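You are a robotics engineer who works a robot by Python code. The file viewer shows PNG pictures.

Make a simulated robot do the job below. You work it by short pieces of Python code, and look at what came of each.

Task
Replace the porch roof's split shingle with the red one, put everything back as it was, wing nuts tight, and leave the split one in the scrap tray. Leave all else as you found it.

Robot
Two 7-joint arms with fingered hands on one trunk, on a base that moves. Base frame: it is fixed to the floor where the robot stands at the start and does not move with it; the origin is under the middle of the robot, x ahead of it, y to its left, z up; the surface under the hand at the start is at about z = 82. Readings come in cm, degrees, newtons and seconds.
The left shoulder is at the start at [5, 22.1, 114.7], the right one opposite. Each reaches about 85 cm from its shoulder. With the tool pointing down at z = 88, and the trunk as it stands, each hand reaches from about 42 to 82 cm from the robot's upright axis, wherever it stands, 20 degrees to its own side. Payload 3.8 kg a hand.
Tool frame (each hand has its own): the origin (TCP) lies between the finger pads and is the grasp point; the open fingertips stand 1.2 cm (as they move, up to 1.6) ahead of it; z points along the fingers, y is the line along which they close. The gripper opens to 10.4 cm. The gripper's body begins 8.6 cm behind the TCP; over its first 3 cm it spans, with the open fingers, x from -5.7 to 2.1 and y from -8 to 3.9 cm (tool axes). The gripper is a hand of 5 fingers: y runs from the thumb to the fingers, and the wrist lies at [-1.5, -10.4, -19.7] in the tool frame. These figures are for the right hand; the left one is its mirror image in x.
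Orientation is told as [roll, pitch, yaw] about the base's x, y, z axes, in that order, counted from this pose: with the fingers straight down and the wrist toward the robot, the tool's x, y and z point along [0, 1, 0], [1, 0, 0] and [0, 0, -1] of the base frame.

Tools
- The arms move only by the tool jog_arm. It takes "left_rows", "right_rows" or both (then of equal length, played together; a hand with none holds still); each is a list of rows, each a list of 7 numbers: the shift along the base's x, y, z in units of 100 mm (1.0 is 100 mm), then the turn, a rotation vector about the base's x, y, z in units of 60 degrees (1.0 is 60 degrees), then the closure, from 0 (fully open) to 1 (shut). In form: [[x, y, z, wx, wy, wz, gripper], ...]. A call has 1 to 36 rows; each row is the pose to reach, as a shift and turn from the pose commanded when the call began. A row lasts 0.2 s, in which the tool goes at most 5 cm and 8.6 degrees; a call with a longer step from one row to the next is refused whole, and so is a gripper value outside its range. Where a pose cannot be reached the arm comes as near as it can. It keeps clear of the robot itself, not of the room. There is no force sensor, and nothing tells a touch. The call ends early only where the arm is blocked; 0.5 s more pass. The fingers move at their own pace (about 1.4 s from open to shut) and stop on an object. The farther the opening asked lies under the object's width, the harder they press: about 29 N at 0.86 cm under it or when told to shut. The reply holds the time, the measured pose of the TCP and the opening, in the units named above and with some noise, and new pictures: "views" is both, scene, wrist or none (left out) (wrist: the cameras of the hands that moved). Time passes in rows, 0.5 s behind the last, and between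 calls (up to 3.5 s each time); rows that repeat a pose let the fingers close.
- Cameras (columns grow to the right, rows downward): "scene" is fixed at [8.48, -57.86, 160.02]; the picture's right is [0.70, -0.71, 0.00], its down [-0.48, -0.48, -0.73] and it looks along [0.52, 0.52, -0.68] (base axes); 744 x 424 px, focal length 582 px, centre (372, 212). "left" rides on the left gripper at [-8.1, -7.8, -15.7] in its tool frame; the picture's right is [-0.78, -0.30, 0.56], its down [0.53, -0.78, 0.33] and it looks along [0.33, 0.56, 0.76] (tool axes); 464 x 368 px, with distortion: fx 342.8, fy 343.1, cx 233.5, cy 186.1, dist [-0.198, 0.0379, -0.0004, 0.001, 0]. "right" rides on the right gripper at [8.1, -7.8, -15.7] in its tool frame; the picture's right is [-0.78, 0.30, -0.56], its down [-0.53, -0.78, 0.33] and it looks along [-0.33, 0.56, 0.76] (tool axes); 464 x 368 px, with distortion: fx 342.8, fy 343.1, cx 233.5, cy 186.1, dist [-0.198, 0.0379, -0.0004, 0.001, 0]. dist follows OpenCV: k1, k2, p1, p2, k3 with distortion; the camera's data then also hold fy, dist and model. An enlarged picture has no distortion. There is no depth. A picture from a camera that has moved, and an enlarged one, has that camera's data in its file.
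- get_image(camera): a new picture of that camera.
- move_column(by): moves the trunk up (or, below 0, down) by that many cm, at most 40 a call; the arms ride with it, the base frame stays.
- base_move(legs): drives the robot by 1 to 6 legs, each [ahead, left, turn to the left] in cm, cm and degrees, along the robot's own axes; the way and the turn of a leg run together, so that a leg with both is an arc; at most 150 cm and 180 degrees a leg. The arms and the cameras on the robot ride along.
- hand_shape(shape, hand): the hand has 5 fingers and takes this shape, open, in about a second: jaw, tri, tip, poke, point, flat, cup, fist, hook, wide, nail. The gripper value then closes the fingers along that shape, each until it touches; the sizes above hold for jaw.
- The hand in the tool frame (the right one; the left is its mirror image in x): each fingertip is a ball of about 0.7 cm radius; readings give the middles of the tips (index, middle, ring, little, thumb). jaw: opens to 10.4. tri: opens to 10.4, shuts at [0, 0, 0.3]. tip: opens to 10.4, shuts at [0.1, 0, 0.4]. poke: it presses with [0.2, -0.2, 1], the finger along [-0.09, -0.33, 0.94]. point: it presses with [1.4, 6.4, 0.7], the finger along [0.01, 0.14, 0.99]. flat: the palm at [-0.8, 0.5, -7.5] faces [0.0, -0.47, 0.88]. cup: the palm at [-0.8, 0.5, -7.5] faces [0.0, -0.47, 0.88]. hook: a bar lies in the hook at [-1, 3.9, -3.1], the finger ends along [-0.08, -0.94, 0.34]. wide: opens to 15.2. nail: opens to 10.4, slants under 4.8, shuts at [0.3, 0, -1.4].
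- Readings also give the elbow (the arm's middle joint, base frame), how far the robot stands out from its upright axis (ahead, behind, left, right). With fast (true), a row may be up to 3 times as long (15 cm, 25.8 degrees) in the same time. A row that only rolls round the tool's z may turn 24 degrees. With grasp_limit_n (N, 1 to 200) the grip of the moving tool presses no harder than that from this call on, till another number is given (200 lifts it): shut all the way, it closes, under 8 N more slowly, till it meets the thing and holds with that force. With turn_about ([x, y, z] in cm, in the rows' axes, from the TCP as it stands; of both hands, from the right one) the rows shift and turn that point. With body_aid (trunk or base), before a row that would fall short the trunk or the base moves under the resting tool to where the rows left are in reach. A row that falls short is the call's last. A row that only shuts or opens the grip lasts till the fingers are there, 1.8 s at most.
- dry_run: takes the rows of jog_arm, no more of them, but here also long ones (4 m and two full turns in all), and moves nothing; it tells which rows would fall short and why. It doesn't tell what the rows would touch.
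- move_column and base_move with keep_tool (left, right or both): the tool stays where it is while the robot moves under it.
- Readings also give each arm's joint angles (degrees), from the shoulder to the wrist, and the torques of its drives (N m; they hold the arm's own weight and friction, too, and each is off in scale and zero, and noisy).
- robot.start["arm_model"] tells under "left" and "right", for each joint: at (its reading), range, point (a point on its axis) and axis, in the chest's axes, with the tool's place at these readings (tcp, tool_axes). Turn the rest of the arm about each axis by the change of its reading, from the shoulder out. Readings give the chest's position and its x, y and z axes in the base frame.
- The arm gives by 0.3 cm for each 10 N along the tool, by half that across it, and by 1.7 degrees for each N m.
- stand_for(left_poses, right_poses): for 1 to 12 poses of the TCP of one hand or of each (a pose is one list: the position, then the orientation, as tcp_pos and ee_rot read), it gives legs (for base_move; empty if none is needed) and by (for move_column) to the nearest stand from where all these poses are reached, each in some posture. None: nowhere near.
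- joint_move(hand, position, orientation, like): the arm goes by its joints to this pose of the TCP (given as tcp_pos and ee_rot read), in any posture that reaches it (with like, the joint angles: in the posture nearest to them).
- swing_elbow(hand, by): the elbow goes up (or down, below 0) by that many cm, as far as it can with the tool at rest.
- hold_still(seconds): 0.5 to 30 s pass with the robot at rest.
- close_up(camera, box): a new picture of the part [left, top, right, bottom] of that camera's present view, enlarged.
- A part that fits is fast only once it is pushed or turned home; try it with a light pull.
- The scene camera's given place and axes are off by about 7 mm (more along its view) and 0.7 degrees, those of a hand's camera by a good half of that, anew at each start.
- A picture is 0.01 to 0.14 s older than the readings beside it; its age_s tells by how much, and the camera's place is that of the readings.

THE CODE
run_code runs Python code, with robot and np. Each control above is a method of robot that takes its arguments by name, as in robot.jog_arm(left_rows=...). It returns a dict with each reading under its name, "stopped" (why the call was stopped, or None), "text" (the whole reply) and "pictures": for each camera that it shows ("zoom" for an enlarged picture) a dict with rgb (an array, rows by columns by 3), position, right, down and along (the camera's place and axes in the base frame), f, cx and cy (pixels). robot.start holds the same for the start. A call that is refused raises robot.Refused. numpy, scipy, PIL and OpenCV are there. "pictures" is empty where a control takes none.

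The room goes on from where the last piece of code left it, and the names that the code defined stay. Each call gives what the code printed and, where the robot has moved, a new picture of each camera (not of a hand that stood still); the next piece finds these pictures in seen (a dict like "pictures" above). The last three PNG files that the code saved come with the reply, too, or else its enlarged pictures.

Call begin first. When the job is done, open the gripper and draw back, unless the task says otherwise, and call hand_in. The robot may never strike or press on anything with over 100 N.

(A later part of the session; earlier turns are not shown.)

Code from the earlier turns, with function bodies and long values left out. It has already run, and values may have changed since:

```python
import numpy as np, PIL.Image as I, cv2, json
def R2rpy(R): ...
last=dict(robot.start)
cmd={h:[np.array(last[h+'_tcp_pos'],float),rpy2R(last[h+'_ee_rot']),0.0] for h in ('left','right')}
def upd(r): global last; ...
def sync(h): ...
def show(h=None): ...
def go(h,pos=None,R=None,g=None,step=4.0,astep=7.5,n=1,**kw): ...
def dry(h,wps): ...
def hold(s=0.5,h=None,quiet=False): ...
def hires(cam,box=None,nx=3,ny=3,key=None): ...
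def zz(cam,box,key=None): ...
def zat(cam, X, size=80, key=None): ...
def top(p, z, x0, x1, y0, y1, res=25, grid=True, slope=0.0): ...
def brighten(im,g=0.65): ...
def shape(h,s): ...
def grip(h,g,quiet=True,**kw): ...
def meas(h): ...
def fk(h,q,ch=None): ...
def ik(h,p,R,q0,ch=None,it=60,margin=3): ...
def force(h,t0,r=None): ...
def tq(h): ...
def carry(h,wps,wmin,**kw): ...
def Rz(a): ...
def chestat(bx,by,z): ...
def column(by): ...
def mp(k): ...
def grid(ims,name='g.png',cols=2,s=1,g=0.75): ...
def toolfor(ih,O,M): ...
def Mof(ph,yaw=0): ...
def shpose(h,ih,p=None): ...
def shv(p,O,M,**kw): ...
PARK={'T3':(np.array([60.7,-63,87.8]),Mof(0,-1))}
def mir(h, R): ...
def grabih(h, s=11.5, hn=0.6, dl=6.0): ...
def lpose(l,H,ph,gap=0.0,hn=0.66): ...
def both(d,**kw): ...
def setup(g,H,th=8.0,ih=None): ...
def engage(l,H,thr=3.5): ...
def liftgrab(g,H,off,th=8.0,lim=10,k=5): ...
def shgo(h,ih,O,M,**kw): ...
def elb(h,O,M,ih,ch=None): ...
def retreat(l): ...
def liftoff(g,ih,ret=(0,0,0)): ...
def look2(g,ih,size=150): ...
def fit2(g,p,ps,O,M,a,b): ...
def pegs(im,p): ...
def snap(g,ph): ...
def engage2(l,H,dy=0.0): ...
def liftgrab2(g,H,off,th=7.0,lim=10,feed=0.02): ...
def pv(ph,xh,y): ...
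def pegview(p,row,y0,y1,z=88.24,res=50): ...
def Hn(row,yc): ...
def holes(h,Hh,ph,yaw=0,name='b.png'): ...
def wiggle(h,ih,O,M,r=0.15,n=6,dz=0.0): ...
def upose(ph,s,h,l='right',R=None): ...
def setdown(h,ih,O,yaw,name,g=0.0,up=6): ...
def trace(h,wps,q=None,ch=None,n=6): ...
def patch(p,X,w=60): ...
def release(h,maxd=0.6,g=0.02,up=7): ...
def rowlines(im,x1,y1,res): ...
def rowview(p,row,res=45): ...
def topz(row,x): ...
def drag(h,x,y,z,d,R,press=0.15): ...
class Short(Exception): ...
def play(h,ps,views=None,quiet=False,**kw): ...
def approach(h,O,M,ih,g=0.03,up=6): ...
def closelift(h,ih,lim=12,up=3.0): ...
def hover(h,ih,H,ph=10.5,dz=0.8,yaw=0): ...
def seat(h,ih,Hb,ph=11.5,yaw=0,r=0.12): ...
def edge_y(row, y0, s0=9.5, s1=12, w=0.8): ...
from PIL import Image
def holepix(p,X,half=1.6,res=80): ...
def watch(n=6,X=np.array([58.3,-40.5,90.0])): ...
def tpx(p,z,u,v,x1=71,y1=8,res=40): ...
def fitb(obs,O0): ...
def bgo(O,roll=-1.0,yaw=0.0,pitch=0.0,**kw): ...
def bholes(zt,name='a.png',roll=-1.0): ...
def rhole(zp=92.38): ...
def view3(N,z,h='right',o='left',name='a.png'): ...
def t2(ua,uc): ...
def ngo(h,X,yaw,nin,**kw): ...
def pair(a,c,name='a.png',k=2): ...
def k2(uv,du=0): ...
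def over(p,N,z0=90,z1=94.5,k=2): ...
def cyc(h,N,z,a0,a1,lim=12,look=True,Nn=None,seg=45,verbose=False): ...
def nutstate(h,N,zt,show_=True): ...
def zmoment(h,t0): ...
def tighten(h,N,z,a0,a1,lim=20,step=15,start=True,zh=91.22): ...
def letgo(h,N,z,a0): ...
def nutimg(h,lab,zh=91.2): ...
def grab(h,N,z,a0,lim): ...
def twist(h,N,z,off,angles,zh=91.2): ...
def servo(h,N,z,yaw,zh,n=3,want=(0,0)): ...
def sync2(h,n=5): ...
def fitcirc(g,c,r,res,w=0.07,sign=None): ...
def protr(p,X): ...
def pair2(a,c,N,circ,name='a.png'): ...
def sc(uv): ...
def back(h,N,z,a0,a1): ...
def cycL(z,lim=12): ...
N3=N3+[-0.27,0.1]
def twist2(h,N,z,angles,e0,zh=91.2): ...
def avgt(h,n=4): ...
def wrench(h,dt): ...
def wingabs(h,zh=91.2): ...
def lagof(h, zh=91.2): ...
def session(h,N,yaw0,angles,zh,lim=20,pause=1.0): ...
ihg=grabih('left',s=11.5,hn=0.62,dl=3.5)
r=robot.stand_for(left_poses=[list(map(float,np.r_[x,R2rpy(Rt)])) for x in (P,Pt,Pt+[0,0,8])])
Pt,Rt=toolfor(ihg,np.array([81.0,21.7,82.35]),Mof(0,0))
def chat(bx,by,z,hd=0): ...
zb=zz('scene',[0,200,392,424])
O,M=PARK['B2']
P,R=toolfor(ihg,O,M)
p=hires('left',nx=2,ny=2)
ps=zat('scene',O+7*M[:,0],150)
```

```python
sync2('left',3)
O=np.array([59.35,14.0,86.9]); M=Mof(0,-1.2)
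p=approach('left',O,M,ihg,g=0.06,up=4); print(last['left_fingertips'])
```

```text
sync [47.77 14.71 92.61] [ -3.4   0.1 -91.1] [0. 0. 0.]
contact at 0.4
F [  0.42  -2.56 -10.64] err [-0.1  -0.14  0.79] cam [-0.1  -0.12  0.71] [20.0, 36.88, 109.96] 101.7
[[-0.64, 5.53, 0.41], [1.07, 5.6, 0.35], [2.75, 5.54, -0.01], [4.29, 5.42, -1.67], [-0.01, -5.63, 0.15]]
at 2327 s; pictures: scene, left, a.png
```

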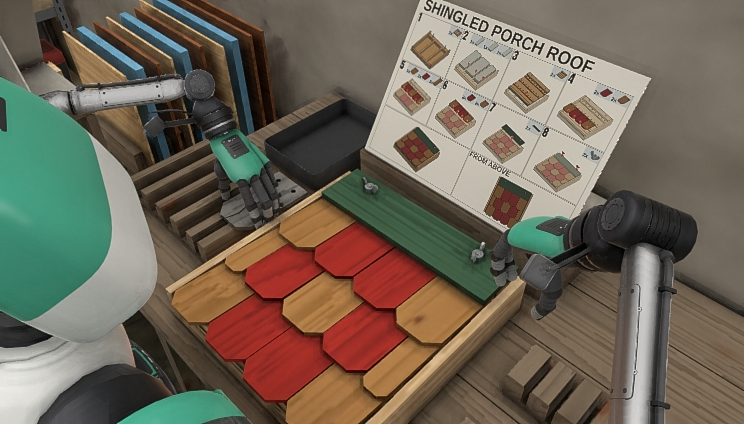

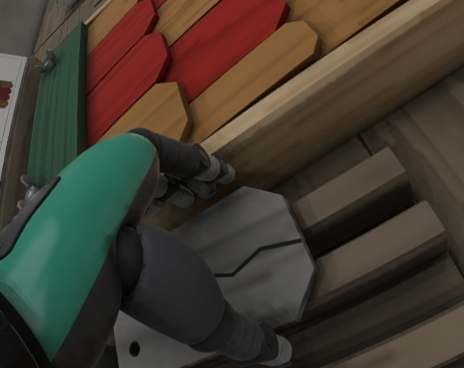

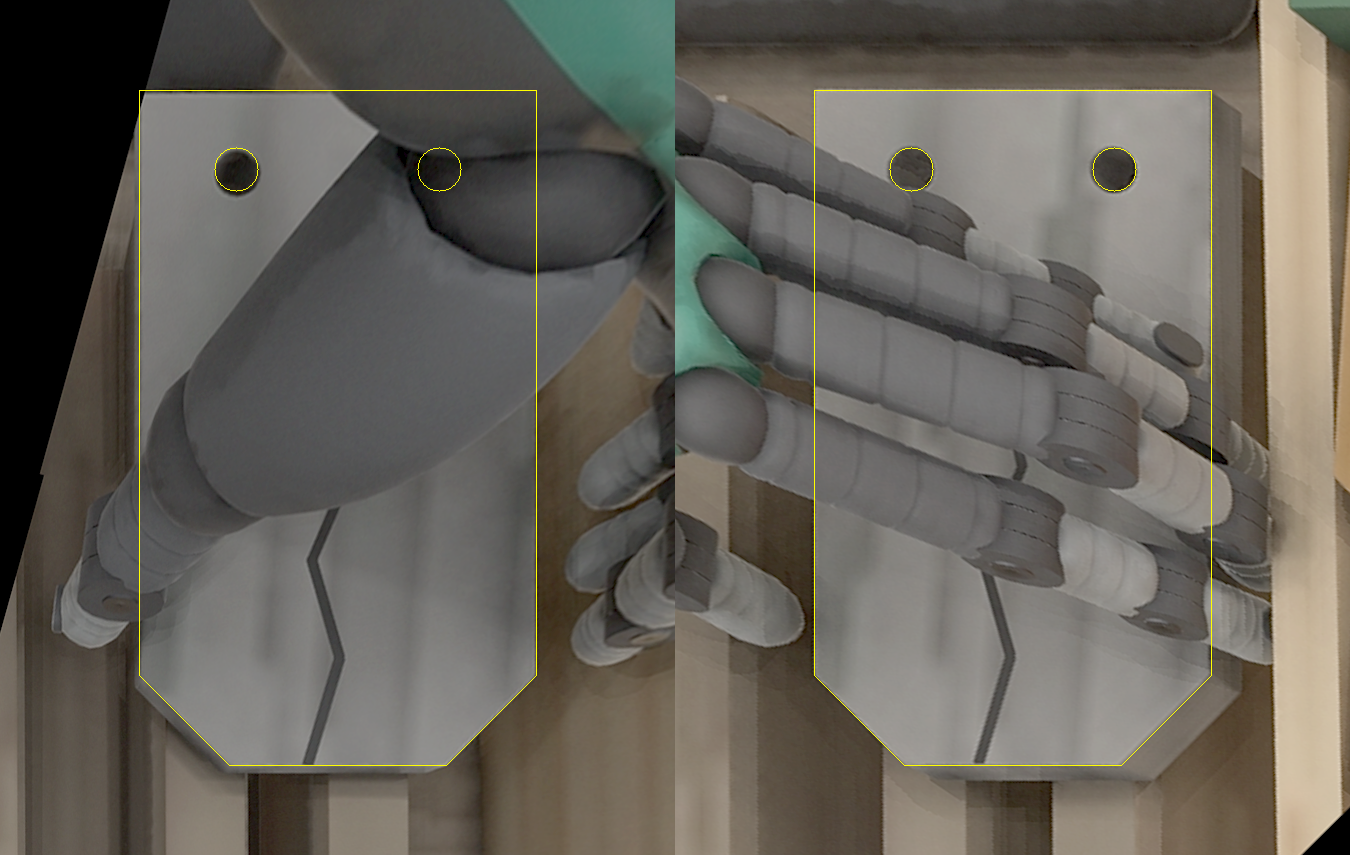

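```python
P,R=toolfor(ihg,O,M)
go('left',P+[0,0,1.6],quiet=True); go('left',P+[0,0.5,1.6],quiet=True); hold(0.5,quiet=True); t0=tq('left')
for dz in (1.1,0.7,0.35,0.0):
    go('left',P+[0,0.5,dz],quiet=True); F=force('left',t0); print(dz,F,meas('left')[0]-cmd['left'][0])
    if F[2]<-4: break
hold(0.5,quiet=True); p=hires('left',nx=2,ny=2); ps=zat('scene',O+7*M[:,0],150); grid([shv(p,O,M),shv(ps,O,M)],'a.png'); print(last['left_fingertips'])
```

```text
1.1 [0.17 0.96 1.59] [-0.03 -0.11 -0.08]
0.7 [-0.06  1.2   1.4 ] [-0.08 -0.   -0.02]
0.35 [-0.75  1.23  1.17] [-0.13  0.03 -0.15]
0.0 [-0.26  0.63 -0.49] [-0.08 -0.22 -0.09]
[[-0.55, 5.5, 0.37], [1.14, 5.6, 0.41], [2.75, 5.54, -0.01], [4.29, 5.42, -1.67], [-0.01, -5.63, 0.15]]
at 2332 s; pictures: scene, left, a.png
```

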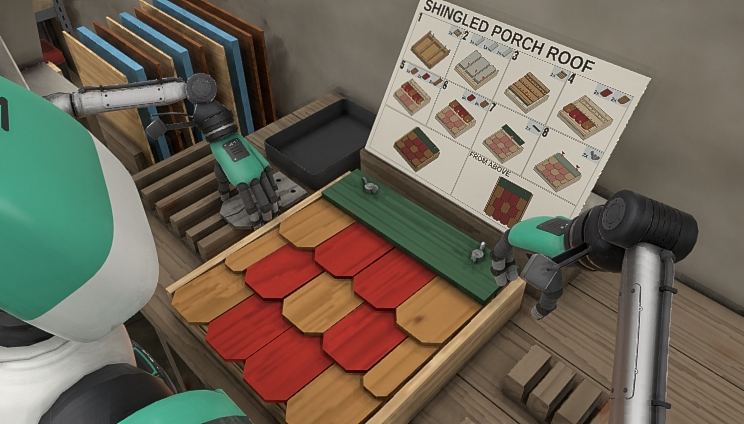

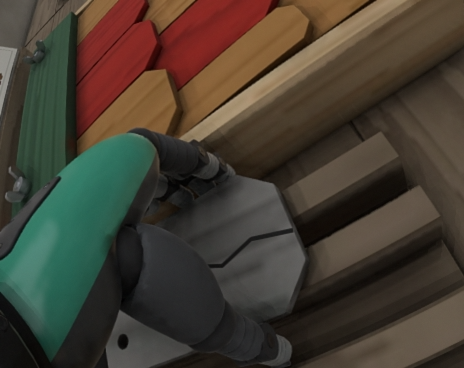

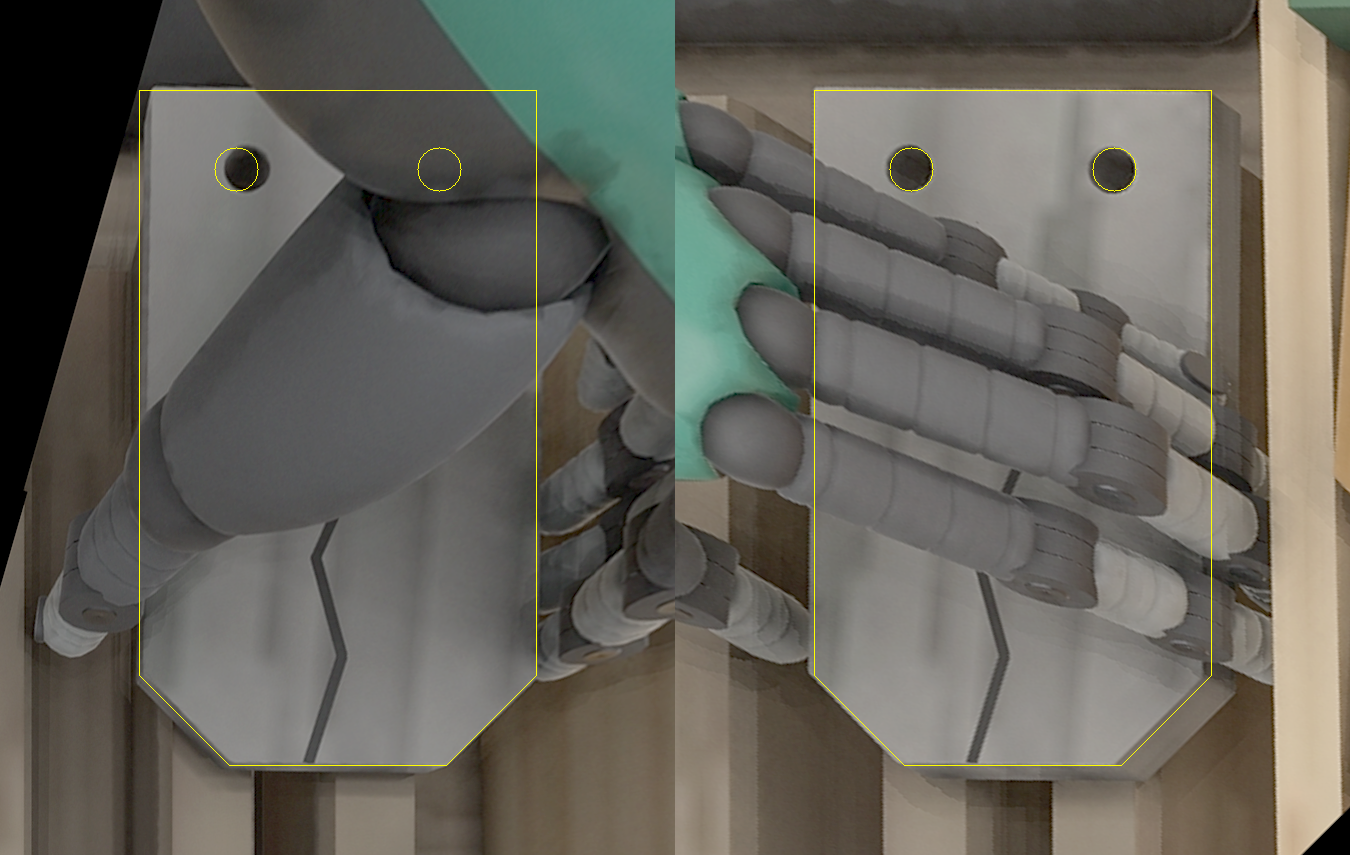

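```python
go('left',P+[0.1,0.42,0.05],quiet=True)
p,ps,O,M=closelift('left',ihg,up=4.0)
```

```text
8.59 [[-0.63, 4.84, 0.47], [1.12, 4.92, 0.35], [2.78, 4.95, -0.06], [4.27, 4.63, -1.37], [-0.11, -5.06, 0.37]]
8.58
at 2337 s; pictures: scene, left, a.png
```

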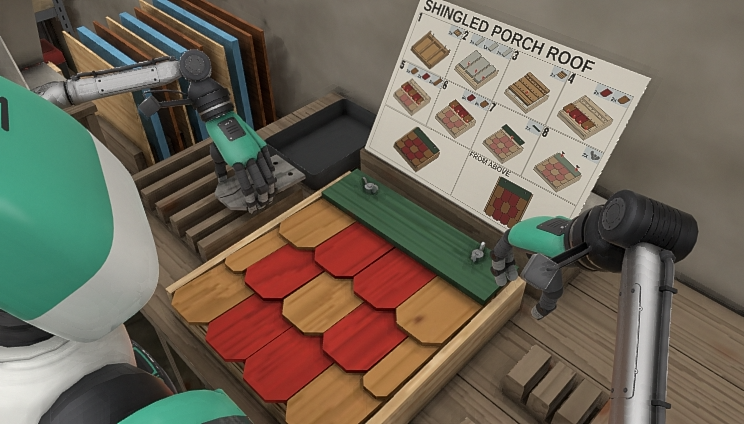

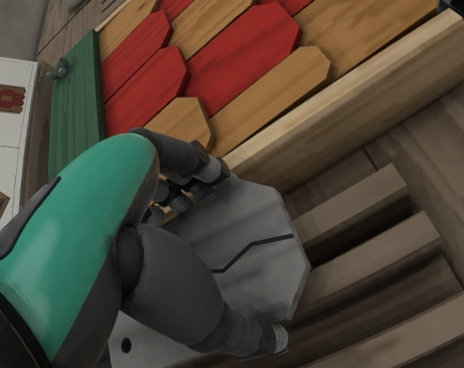

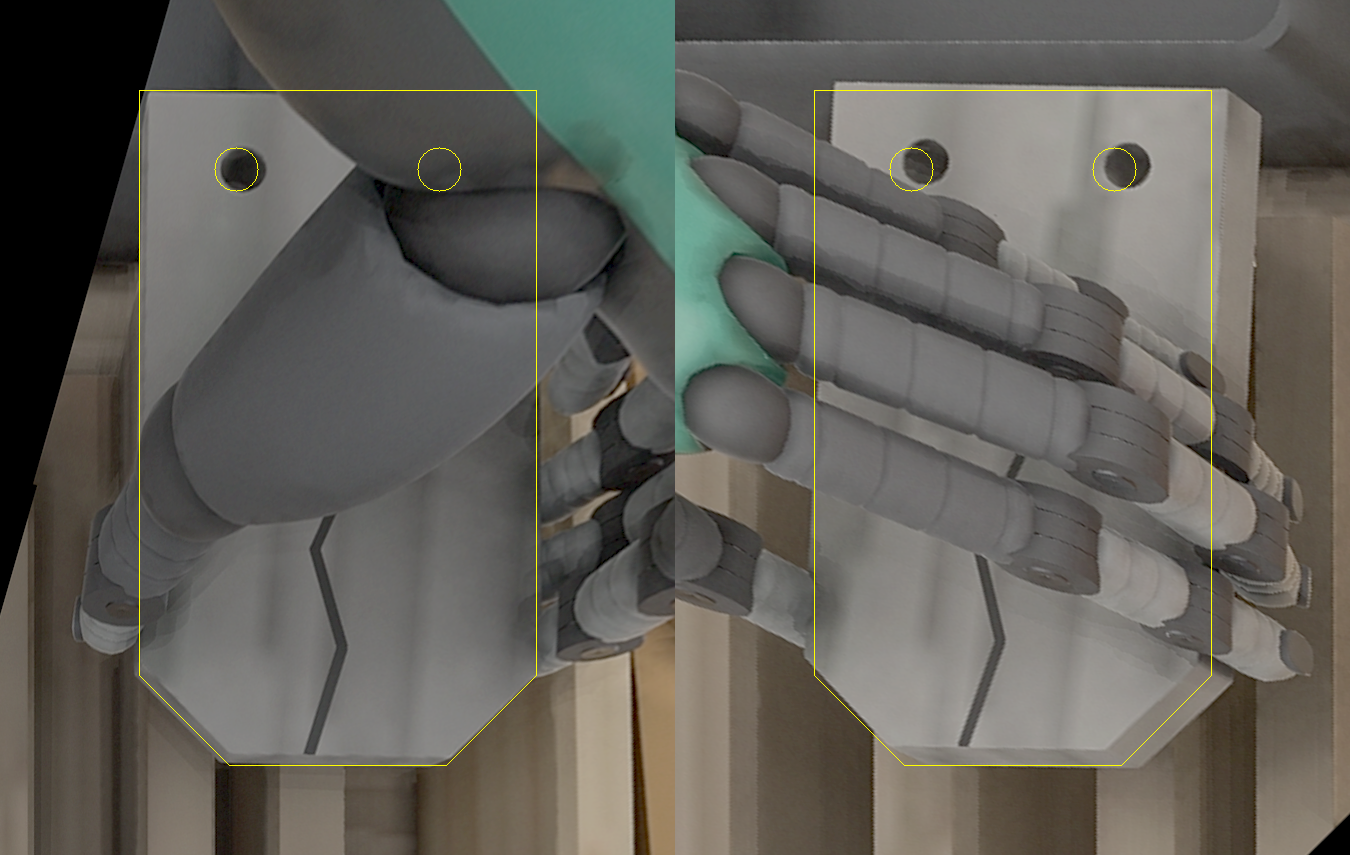

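```python
from PIL import Image
r=robot.get_image(camera='scene'); Image.fromarray(r['pictures']['scene']['rgb']).resize((1488,848),Image.LANCZOS).save('a.png')
r=robot.get_image(camera='left'); Image.fromarray(r['pictures']['left']['rgb']).resize((928,736),Image.LANCZOS).save('b.png')
```

```text
at 2337 s; pictures: a.png, b.png
```

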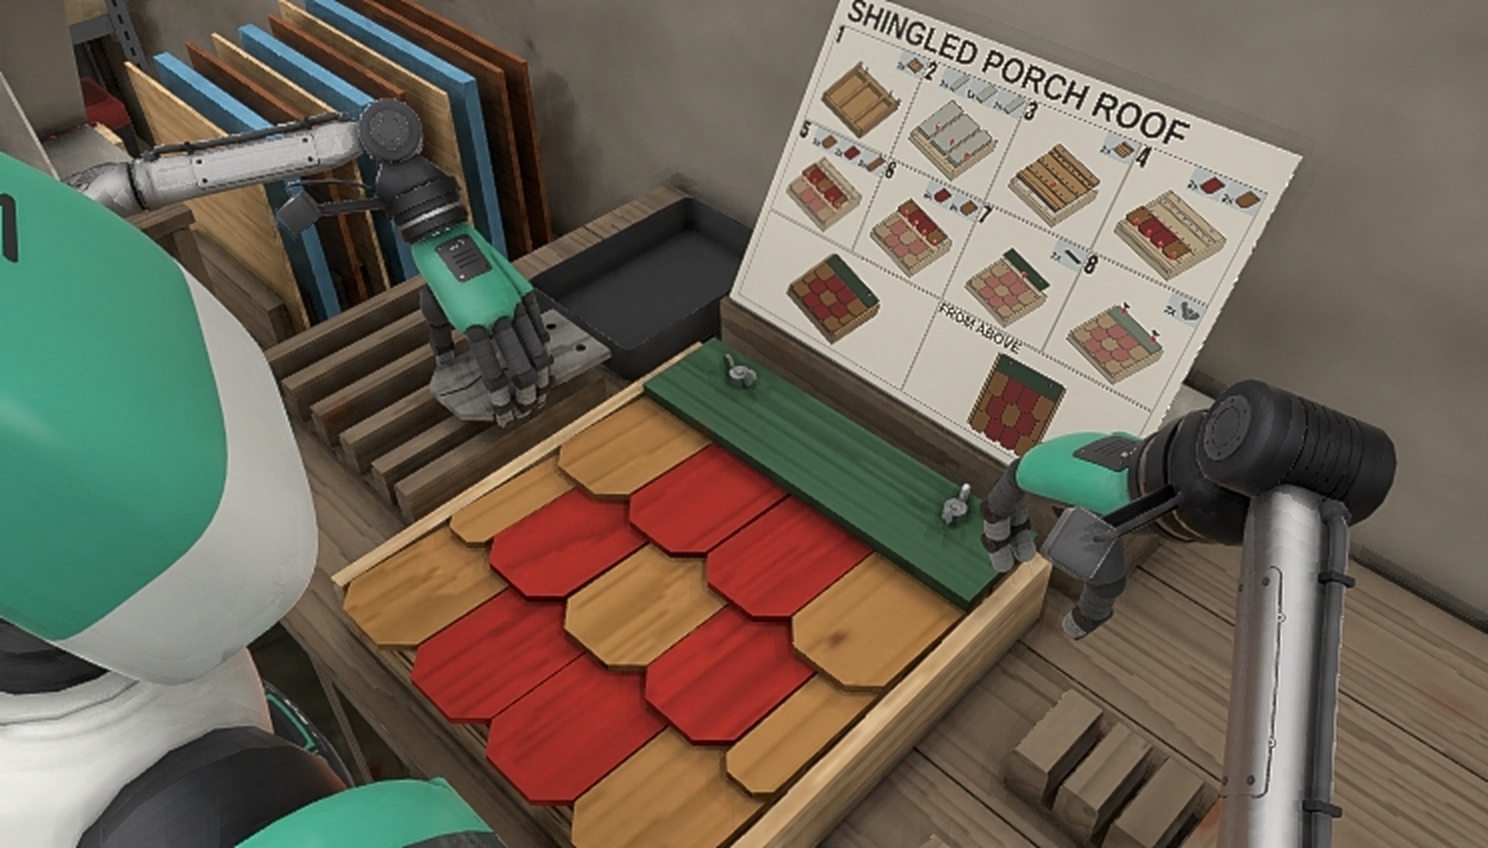

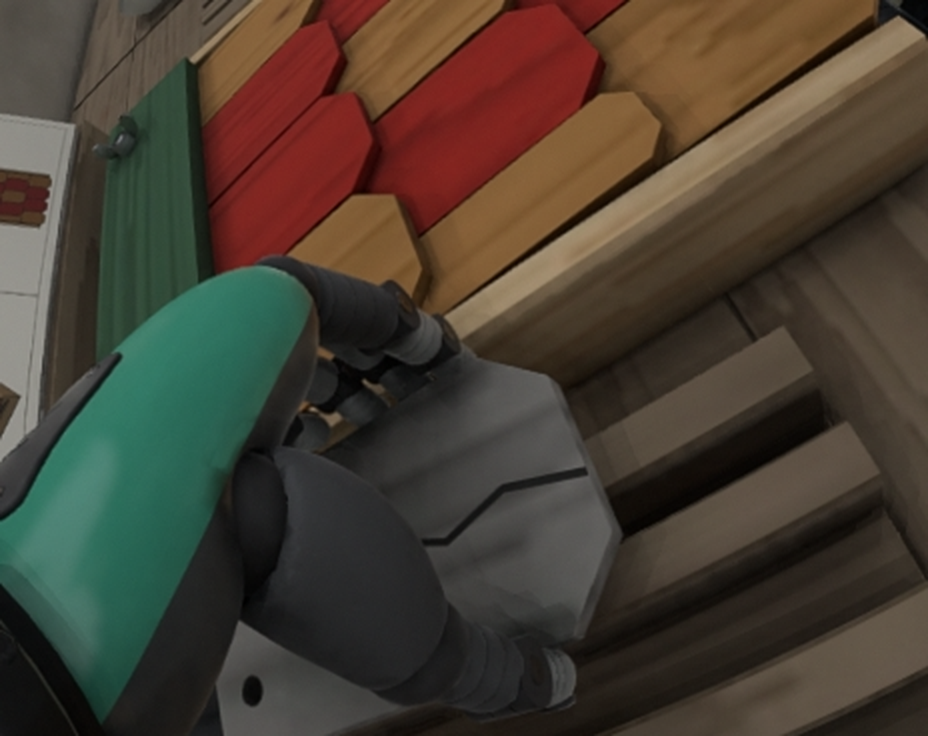

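```python
print(Pt,Rt)
print(dry('left',[((47.95,15,94),None),((54,19,94),None),((60,21,94),None)]))
p=hires('scene',box=[150,60,420,240],nx=2,ny=2)
grid([top(p,86.35,55,95,2,36,res=22),top(p,82.3,55,95,2,36,res=22)],'a.png')
```

```text
[69.5  21.7  82.97] [[ 1.    0.   -0.06]
 [ 0.   -1.    0.  ]
 [-0.06 -0.   -1.  ]]
every row is in reach
left fingertips at the last pose, as now bent (base frame): [[59.2, 16.0, 93.4], [60.9, 16.0, 93.4], [62.5, 15.9, 93.7], [64.2, 16.2, 95.0], [60.0, 25.9, 93.6]]
at 2337 s; pictures: scene, a.png
```

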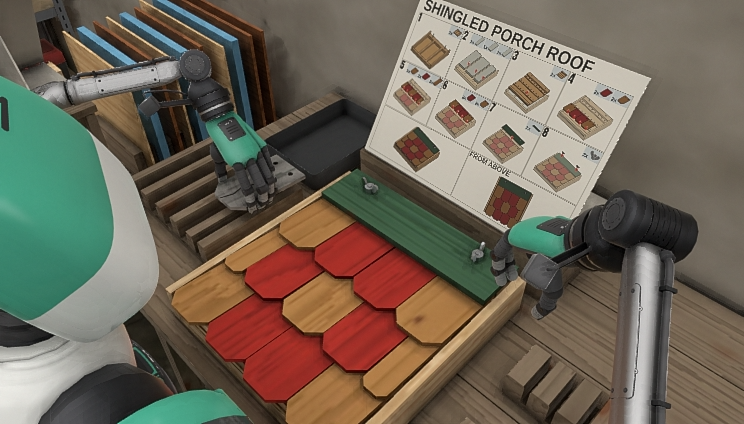

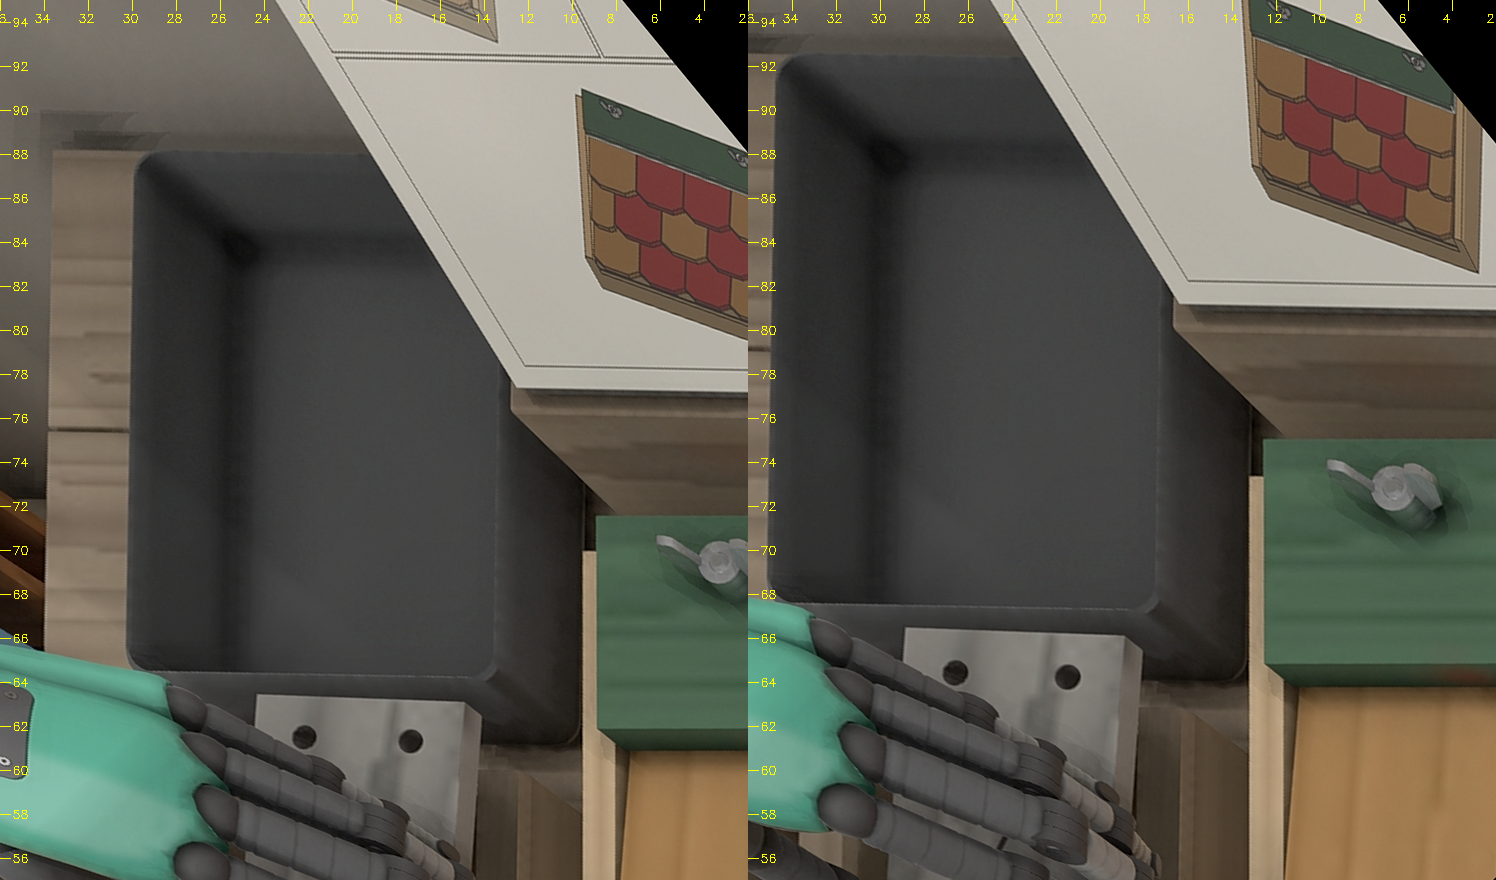

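```python
ok=carry('left',[((48,15,93.5),Rt),((52,16.5,94),Rt)],8.2,step=1.2); print(last['left_elbow'])
if ok and last['left_elbow'][1]<38.5:
    ok=carry('left',[((56,18.5,94),Rt)],8.2,step=1.2); print(last['left_elbow'])
if ok and last['left_elbow'][1]<38.5:
    ok=carry('left',[((60,21,94),Rt)],8.2,step=1.2); print(last['left_elbow'])
show('left')
print(dry('left',[((65,21.7,92),None),((69.5,21.7,90),None),((69.5,21.7,86),None),((69.5,21.7,83),None)]))
print(robot.stand_for(left_poses=[[60,21,94,-3.5,0,-90],[70,21.7,90,-3.5,0,-90],[70,21.7,82.8,-3.5,0,-90]])['text'])
```

```text
carried [51.99 16.12 93.77] [-3.7, 0.0, -89.8] 8.51
[22.87, 35.57, 111.09]
carried [56.12 18.36 93.84] [-3.6, 0.0, -89.8] 8.5
[26.03, 33.85, 111.27]
carried [59.86 20.93 93.95] [-3.7, 0.0, -89.8] 8.5
[29.67, 31.11, 111.41]
left pos [59.86, 20.93, 93.95] rot [-3.7, 0.0, -89.8] w 8.5 q [104.2, 52.8, -88.9, 57.1, 126.8, -93.4, -81.8] err [-0.14 -0.07 -0.05] t 2341.7
left hand would fall short: row 2, 3, 4 (row 2: the arm is stretched; short by 4.6 cm and 0.0 degrees; the last pose is in reach with the trunk moved by -10.0 cm; with body_aid the robot looks for a place from which the rows are in reach)
left fingertips at the last pose, as now bent (base frame): [[68.8, 16.7, 82.4], [70.4, 16.7, 82.5], [72.3, 16.7, 82.7], [73.8, 17.0, 84.0], [69.4, 26.6, 82.6]]
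legs: [[7.5, 15.0, 0.0], [0.0, 0.0, -30.0]]
by: 0.0
at 2342 s; pictures: scene, left
```

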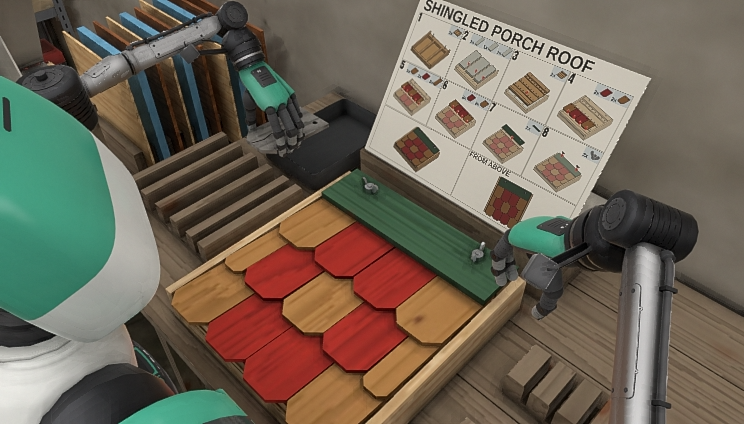

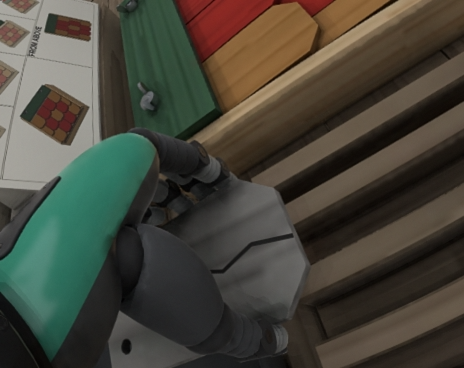

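```python
r=upd(robot.base_move(legs=[[2.5,3.0,-6.0]],keep_tool='both')); print(r['stopped']); hold(1.5,quiet=True)
sync('left'); sync('right'); show(); print(last['robot x, y, heading'],last['chest position'],last['left_elbow'],last['right_elbow'])
print(dry('left',[((65,21.7,92),Rt),((70,21.7,90),None),((70,21.7,86),None),((70,21.7,82.8),None)]))
```

```text
None
left pos [59.82, 20.87, 93.83] rot [-3.6, 0.0, -90.1] w 8.46 q [103.0, 69.9, -86.9, 77.9, 126.2, -88.4, -73.8] err [0. 0. 0.] t 2345.4
right pos [54.1, -38.03, 103.01] rot [0.3, -0.1, 71.6] w 4.81 q [93.9, 61.0, -59.8, 93.1, 113.8, -87.3, -41.8] err [0. 0. 0.] t 2345.4
[5.6, -9.79, -6.0] [8.48, -10.03, 110.89] [30.26, 36.35, 110.77] [23.67, -58.56, 109.66]
every row is in reach
left fingertips at the last pose, as now bent (base frame): [[69.3, 17.0, 82.5], [71.0, 17.0, 82.5], [72.7, 16.9, 82.7], [74.3, 17.2, 84.1], [69.9, 26.8, 82.6]]
at 2345 s; pictures: scene
```

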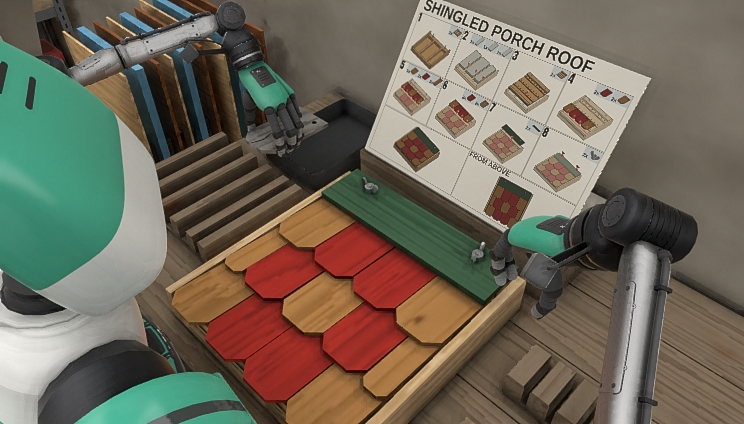

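```python
ok=carry('left',[((65,21.7,92.5),Rt),((70,21.7,90.5),Rt),((70,21.7,88.5),Rt)],8.1,step=1.2); print(last['left_elbow'])
hold(0.5,'left')
p=hires('left',nx=2,ny=2); O,M=shpose('left',ihg,p); print(O)
ps=hires('scene',box=[220,50,400,200],nx=2,ny=2)
grid([shv(p,O,M),shv(ps,O,M),brighten(top(p,86.35,58,90,8,36,res=26),0.6),brighten(top(ps,86.35,58,90,8,36,res=26),0.7)],'a.png')
```

```text
carried [70.06 21.73 88.47] [-3.6, -0.1, -90.1] 8.45
[40.68, 25.21, 109.09]
left pos [70.05, 21.74, 88.48] rot [-3.6, 0.0, -90.1] w 8.43 q [97.7, 39.3, -84.7, 26.1, 122.5, -96.5, -94.5] err [ 0.05  0.04 -0.02] t 2349.7
[81.48 21.69 88.  ]
at 2350 s; pictures: scene, left, a.png
```

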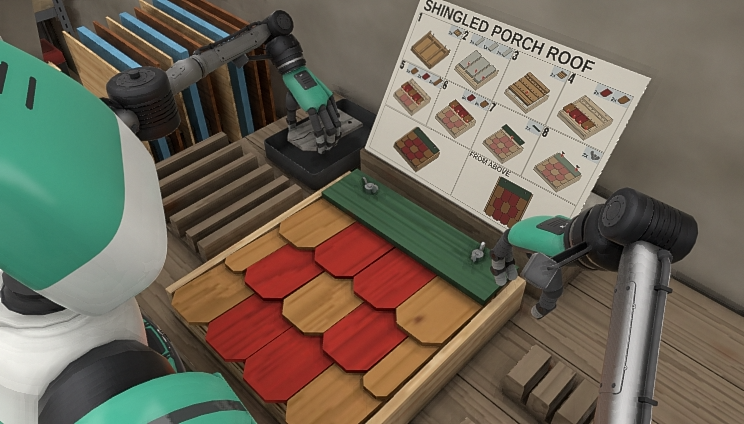

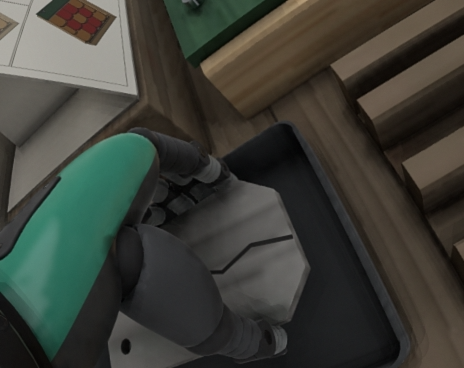

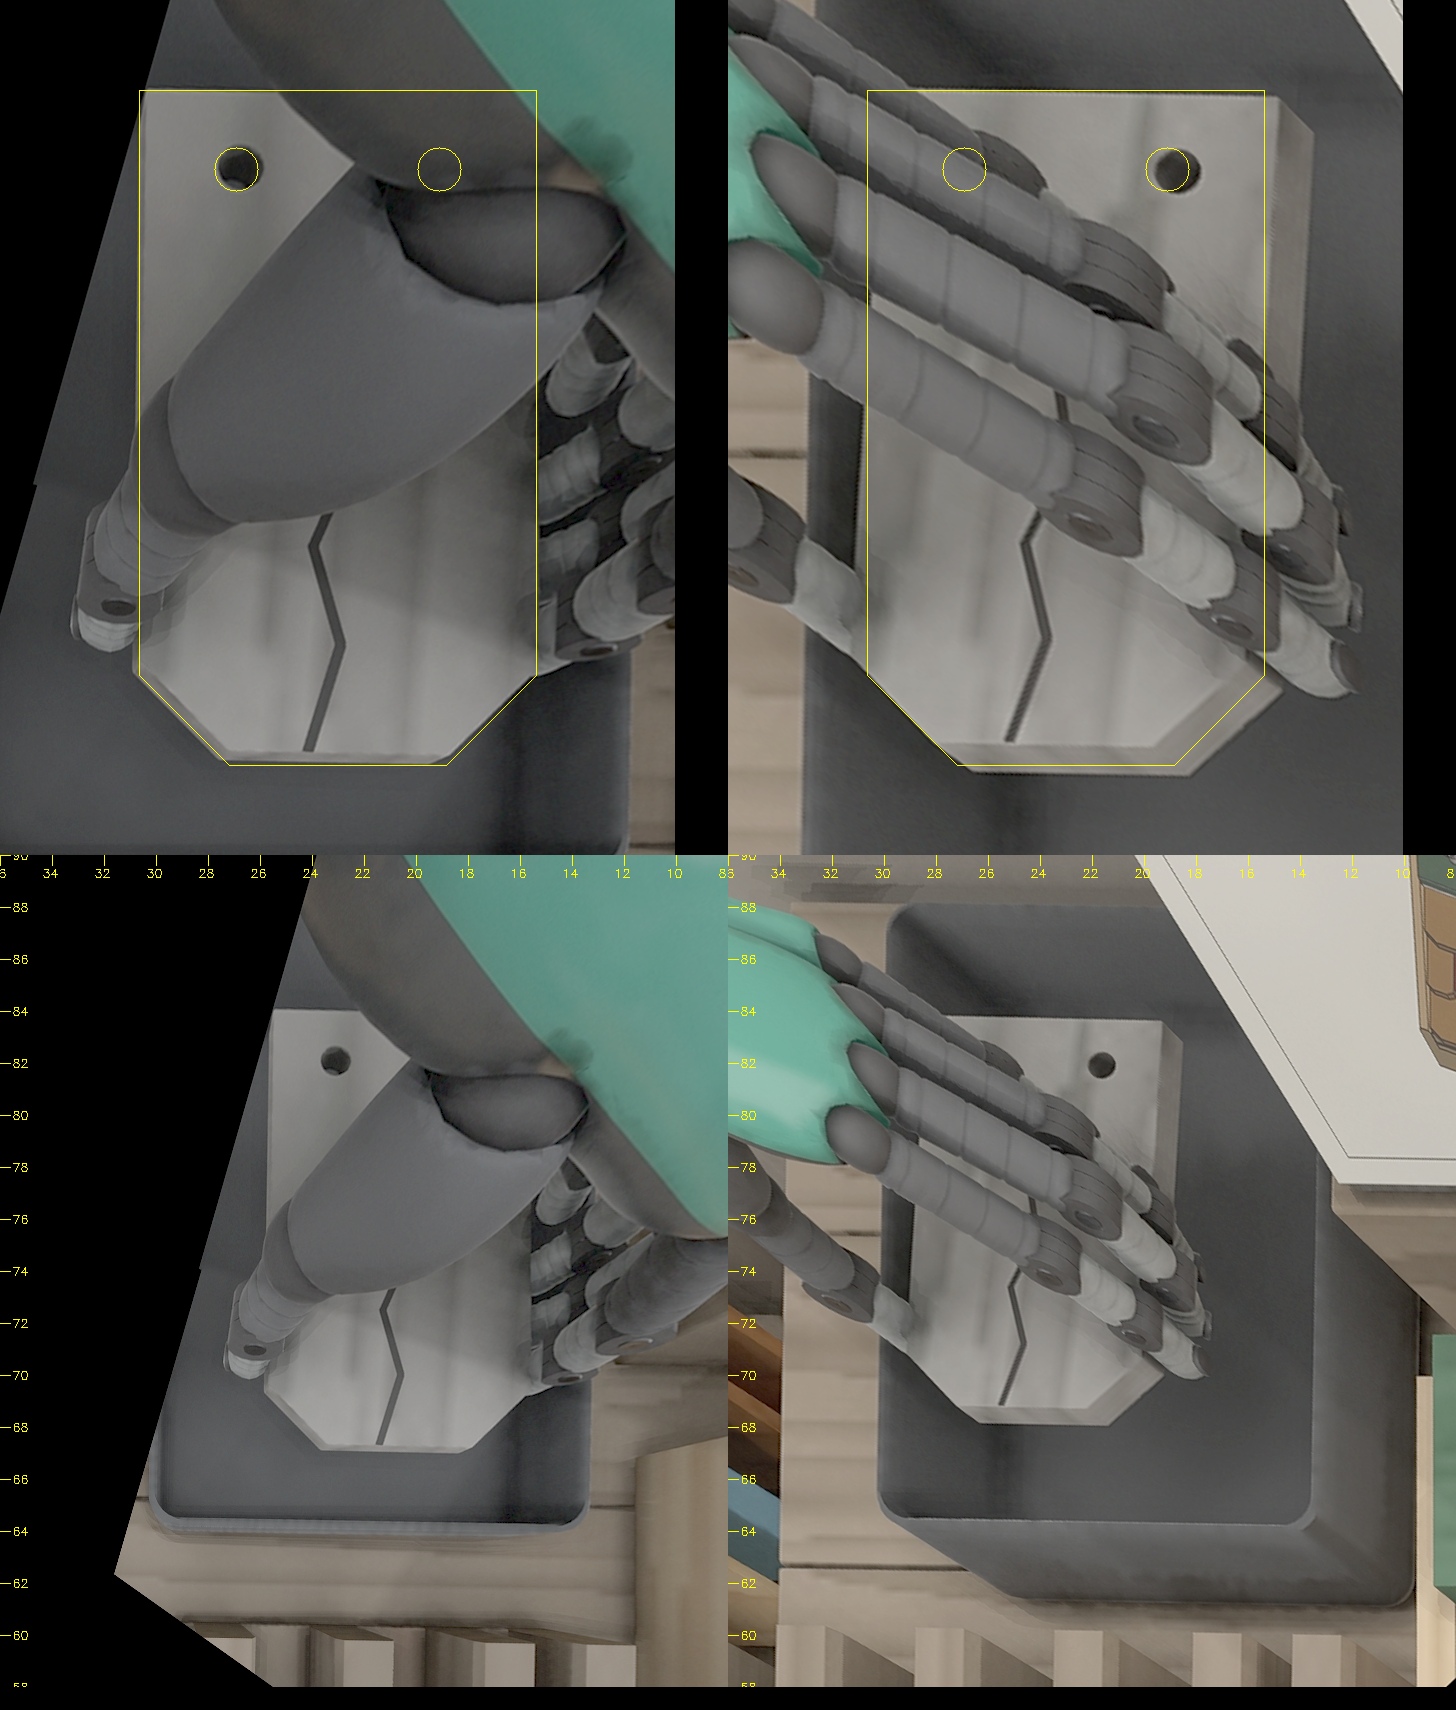

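```python
column(-3)
show('left')
go('left',(70,21.75,87.5),Rt,step=0.8,quiet=True); t0=tq('left')
for z in (86.5,85.5,84.7,84.0):
    go('left',(70,21.75,z),Rt,step=0.6,quiet=True); F=force('left',t0); print(z,F,meas('left')[0]-cmd['left'][0],last['left_grip_width'],last['left_joint angles'])
    if F[2]<-6 or abs(F[1])>6: break
p=hires('left',nx=2,ny=2); O,M=shpose('left',ihg,p); print(O)
ps=hires('scene',box=[220,50,400,200],nx=2,ny=2)
grid([brighten(p['rgb'],0.6),brighten(ps['rgb'],0.7),brighten(top(p,86.35,58,90,8,36,res=26),0.6),brighten(top(ps,86.35,58,90,8,36,res=26),0.7)],'a.png')
```

```text
chest [9.58, -10.23, 107.88] elbows [40.2, 27.96, 107.31] [24.87, -58.5, 107.22]
left pos [70.08, 21.71, 88.46] rot [-3.7, 0.0, -90.1] w 8.59 q [103.9, 45.5, -87.7, 36.7, 125.1, -96.0, -89.0] err [0. 0. 0.] t 2352.0
86.5 [-0.24  0.07  0.23] [-0.18 -0.13  0.08] 8.48 [101.6, 46.0, -87.1, 37.6, 125.0, -94.3, -89.9]
85.5 [ 0.07 -0.34 -0.68] [-0.09  0.07 -0.05] 8.48 [100.4, 45.9, -86.8, 37.2, 124.9, -93.6, -90.7]
84.7 [-0.64  0.75  0.54] [-0.13  0.05 -0.04] 8.48 [99.5, 45.9, -86.6, 37.6, 124.8, -92.8, -91.0]
84.0 [-0.43  0.58  1.  ] [-0.08  0.17 -0.07] 8.48 [98.6, 45.6, -86.4, 36.9, 124.7, -92.5, -91.7]
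[81.29 21.78 83.3 ]
at 2356 s; pictures: scene, left, a.png
```

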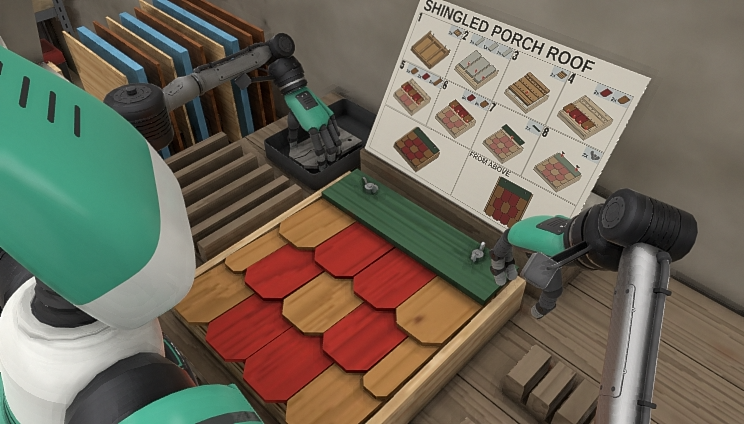

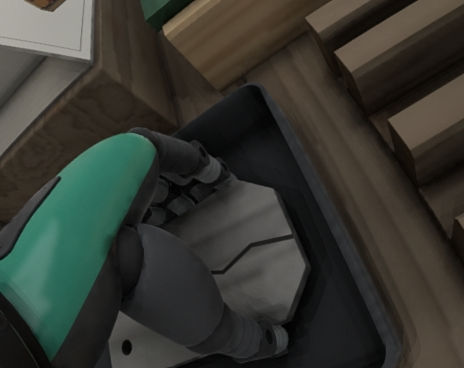

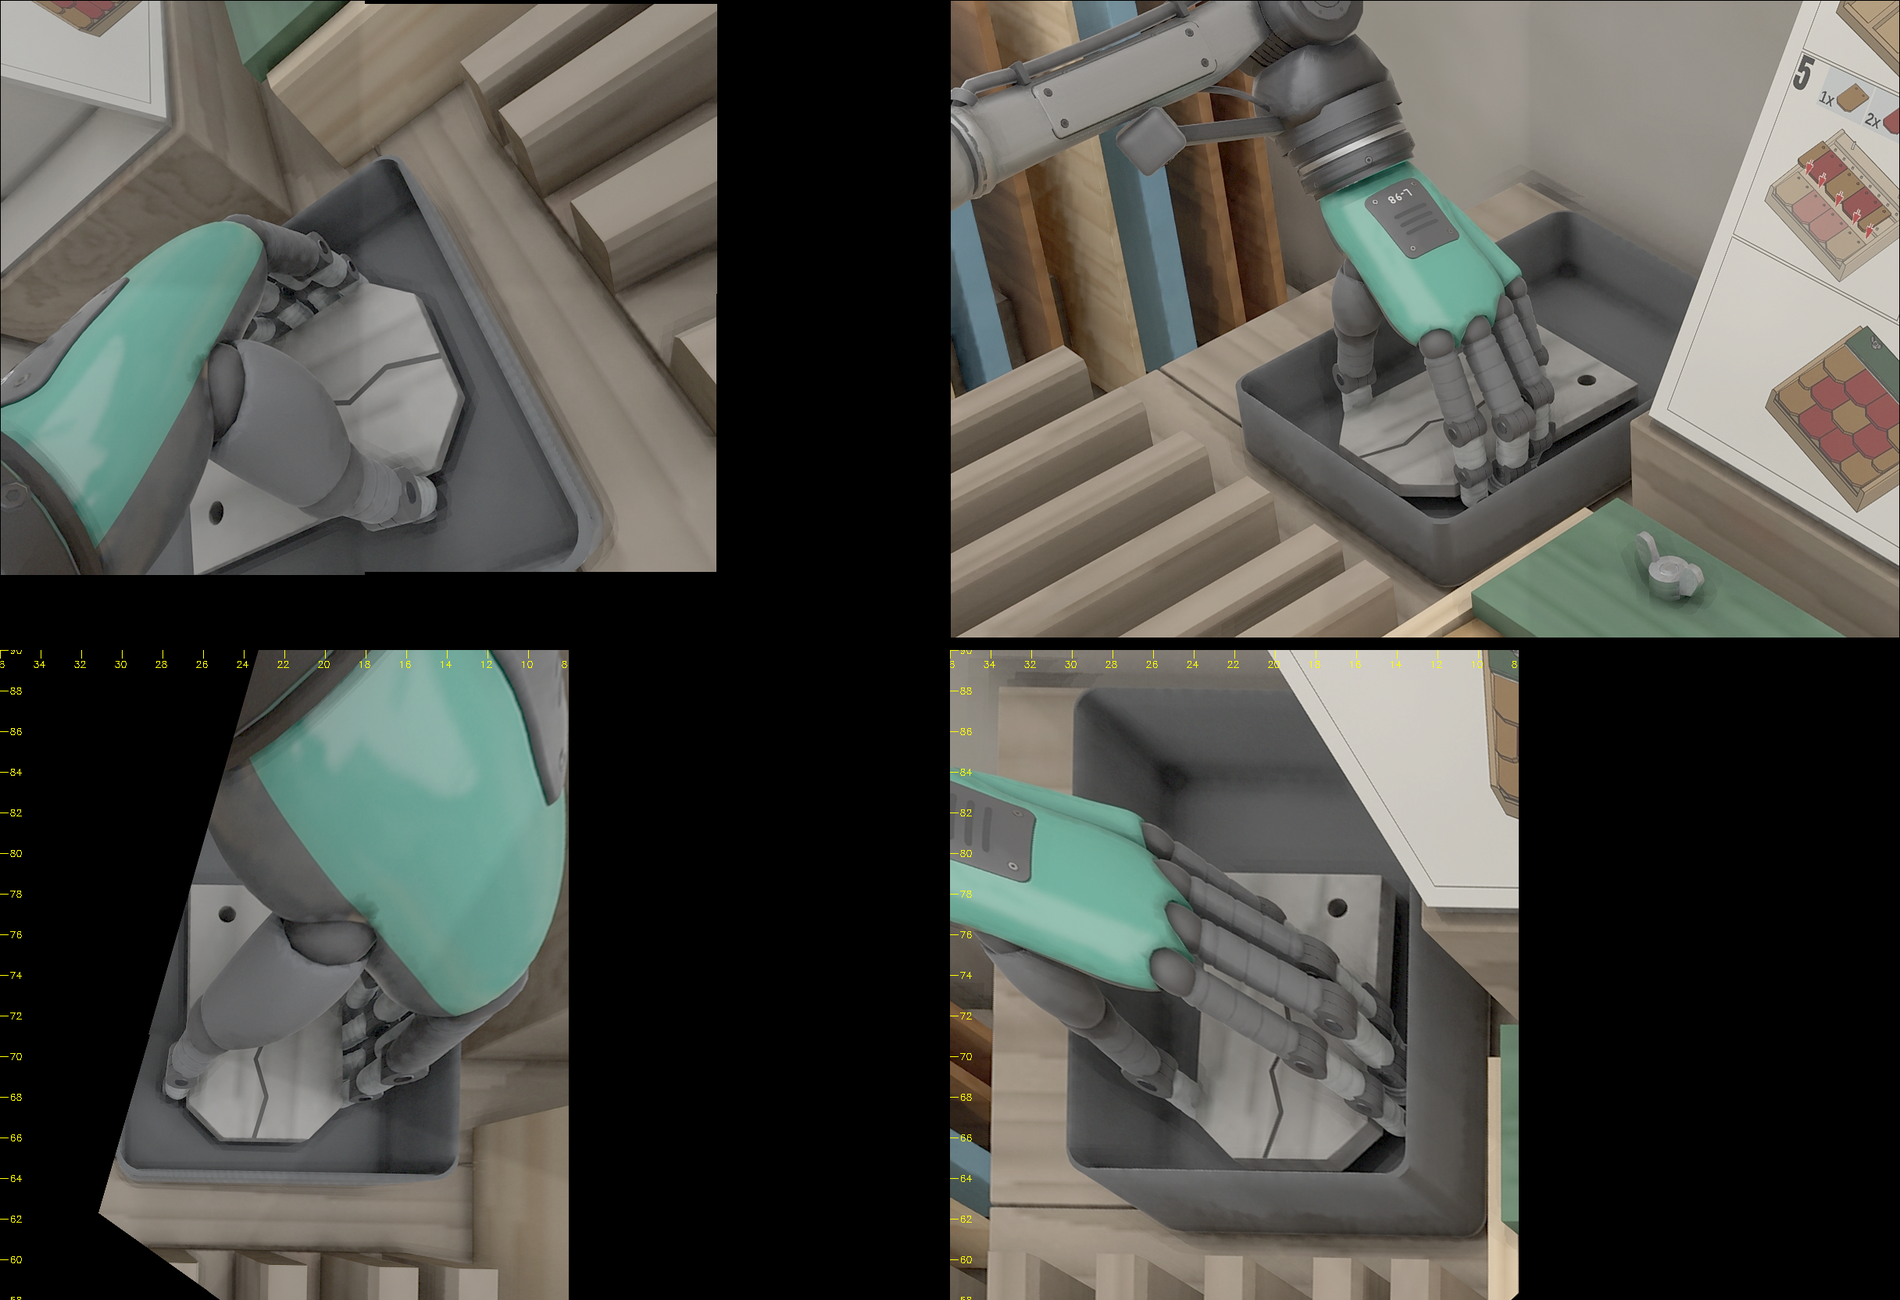

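```python
t0=tq('left')
for z in (83.7,83.5,83.3,83.1,82.95):
    go('left',(70,21.72,z),Rt,step=0.3,quiet=True); F=force('left',t0); print(z,F,meas('left')[0]-cmd['left'][0],last['left_grip_width'])
    if F[2]<-2.5 or abs(F[1])>6: break
grip('left',0.08); hold(0.5,quiet=True); print('open',last['left_grip_width'],force('left',t0),last['left_fingertips'])
p=hires('left',nx=2,ny=2); O,M=shpose('left',ihg,p); print(O)
ps=hires('scene',box=[220,50,400,200],nx=2,ny=2)
grid([brighten(p['rgb'],0.6),brighten(ps['rgb'],0.7)],'a.png')
```

```text
83.7 [ 0.45 -1.05 -2.24] [-0.09 -0.1   0.14] 8.71
83.5 [-0.65  0.33 -4.87] [-0.11 -0.09  0.3 ] 8.71
open 9.34 [-0.44 -1.08 -4.85] [[-0.55, 5.17, 0.54], [1.21, 5.33, 0.49], [2.7, 5.22, -0.01], [4.32, 5.0, -1.52], [-0.07, -5.47, 0.26]]
[81.34 21.68 83.23]
at 2359 s; pictures: scene, left, a.png
```

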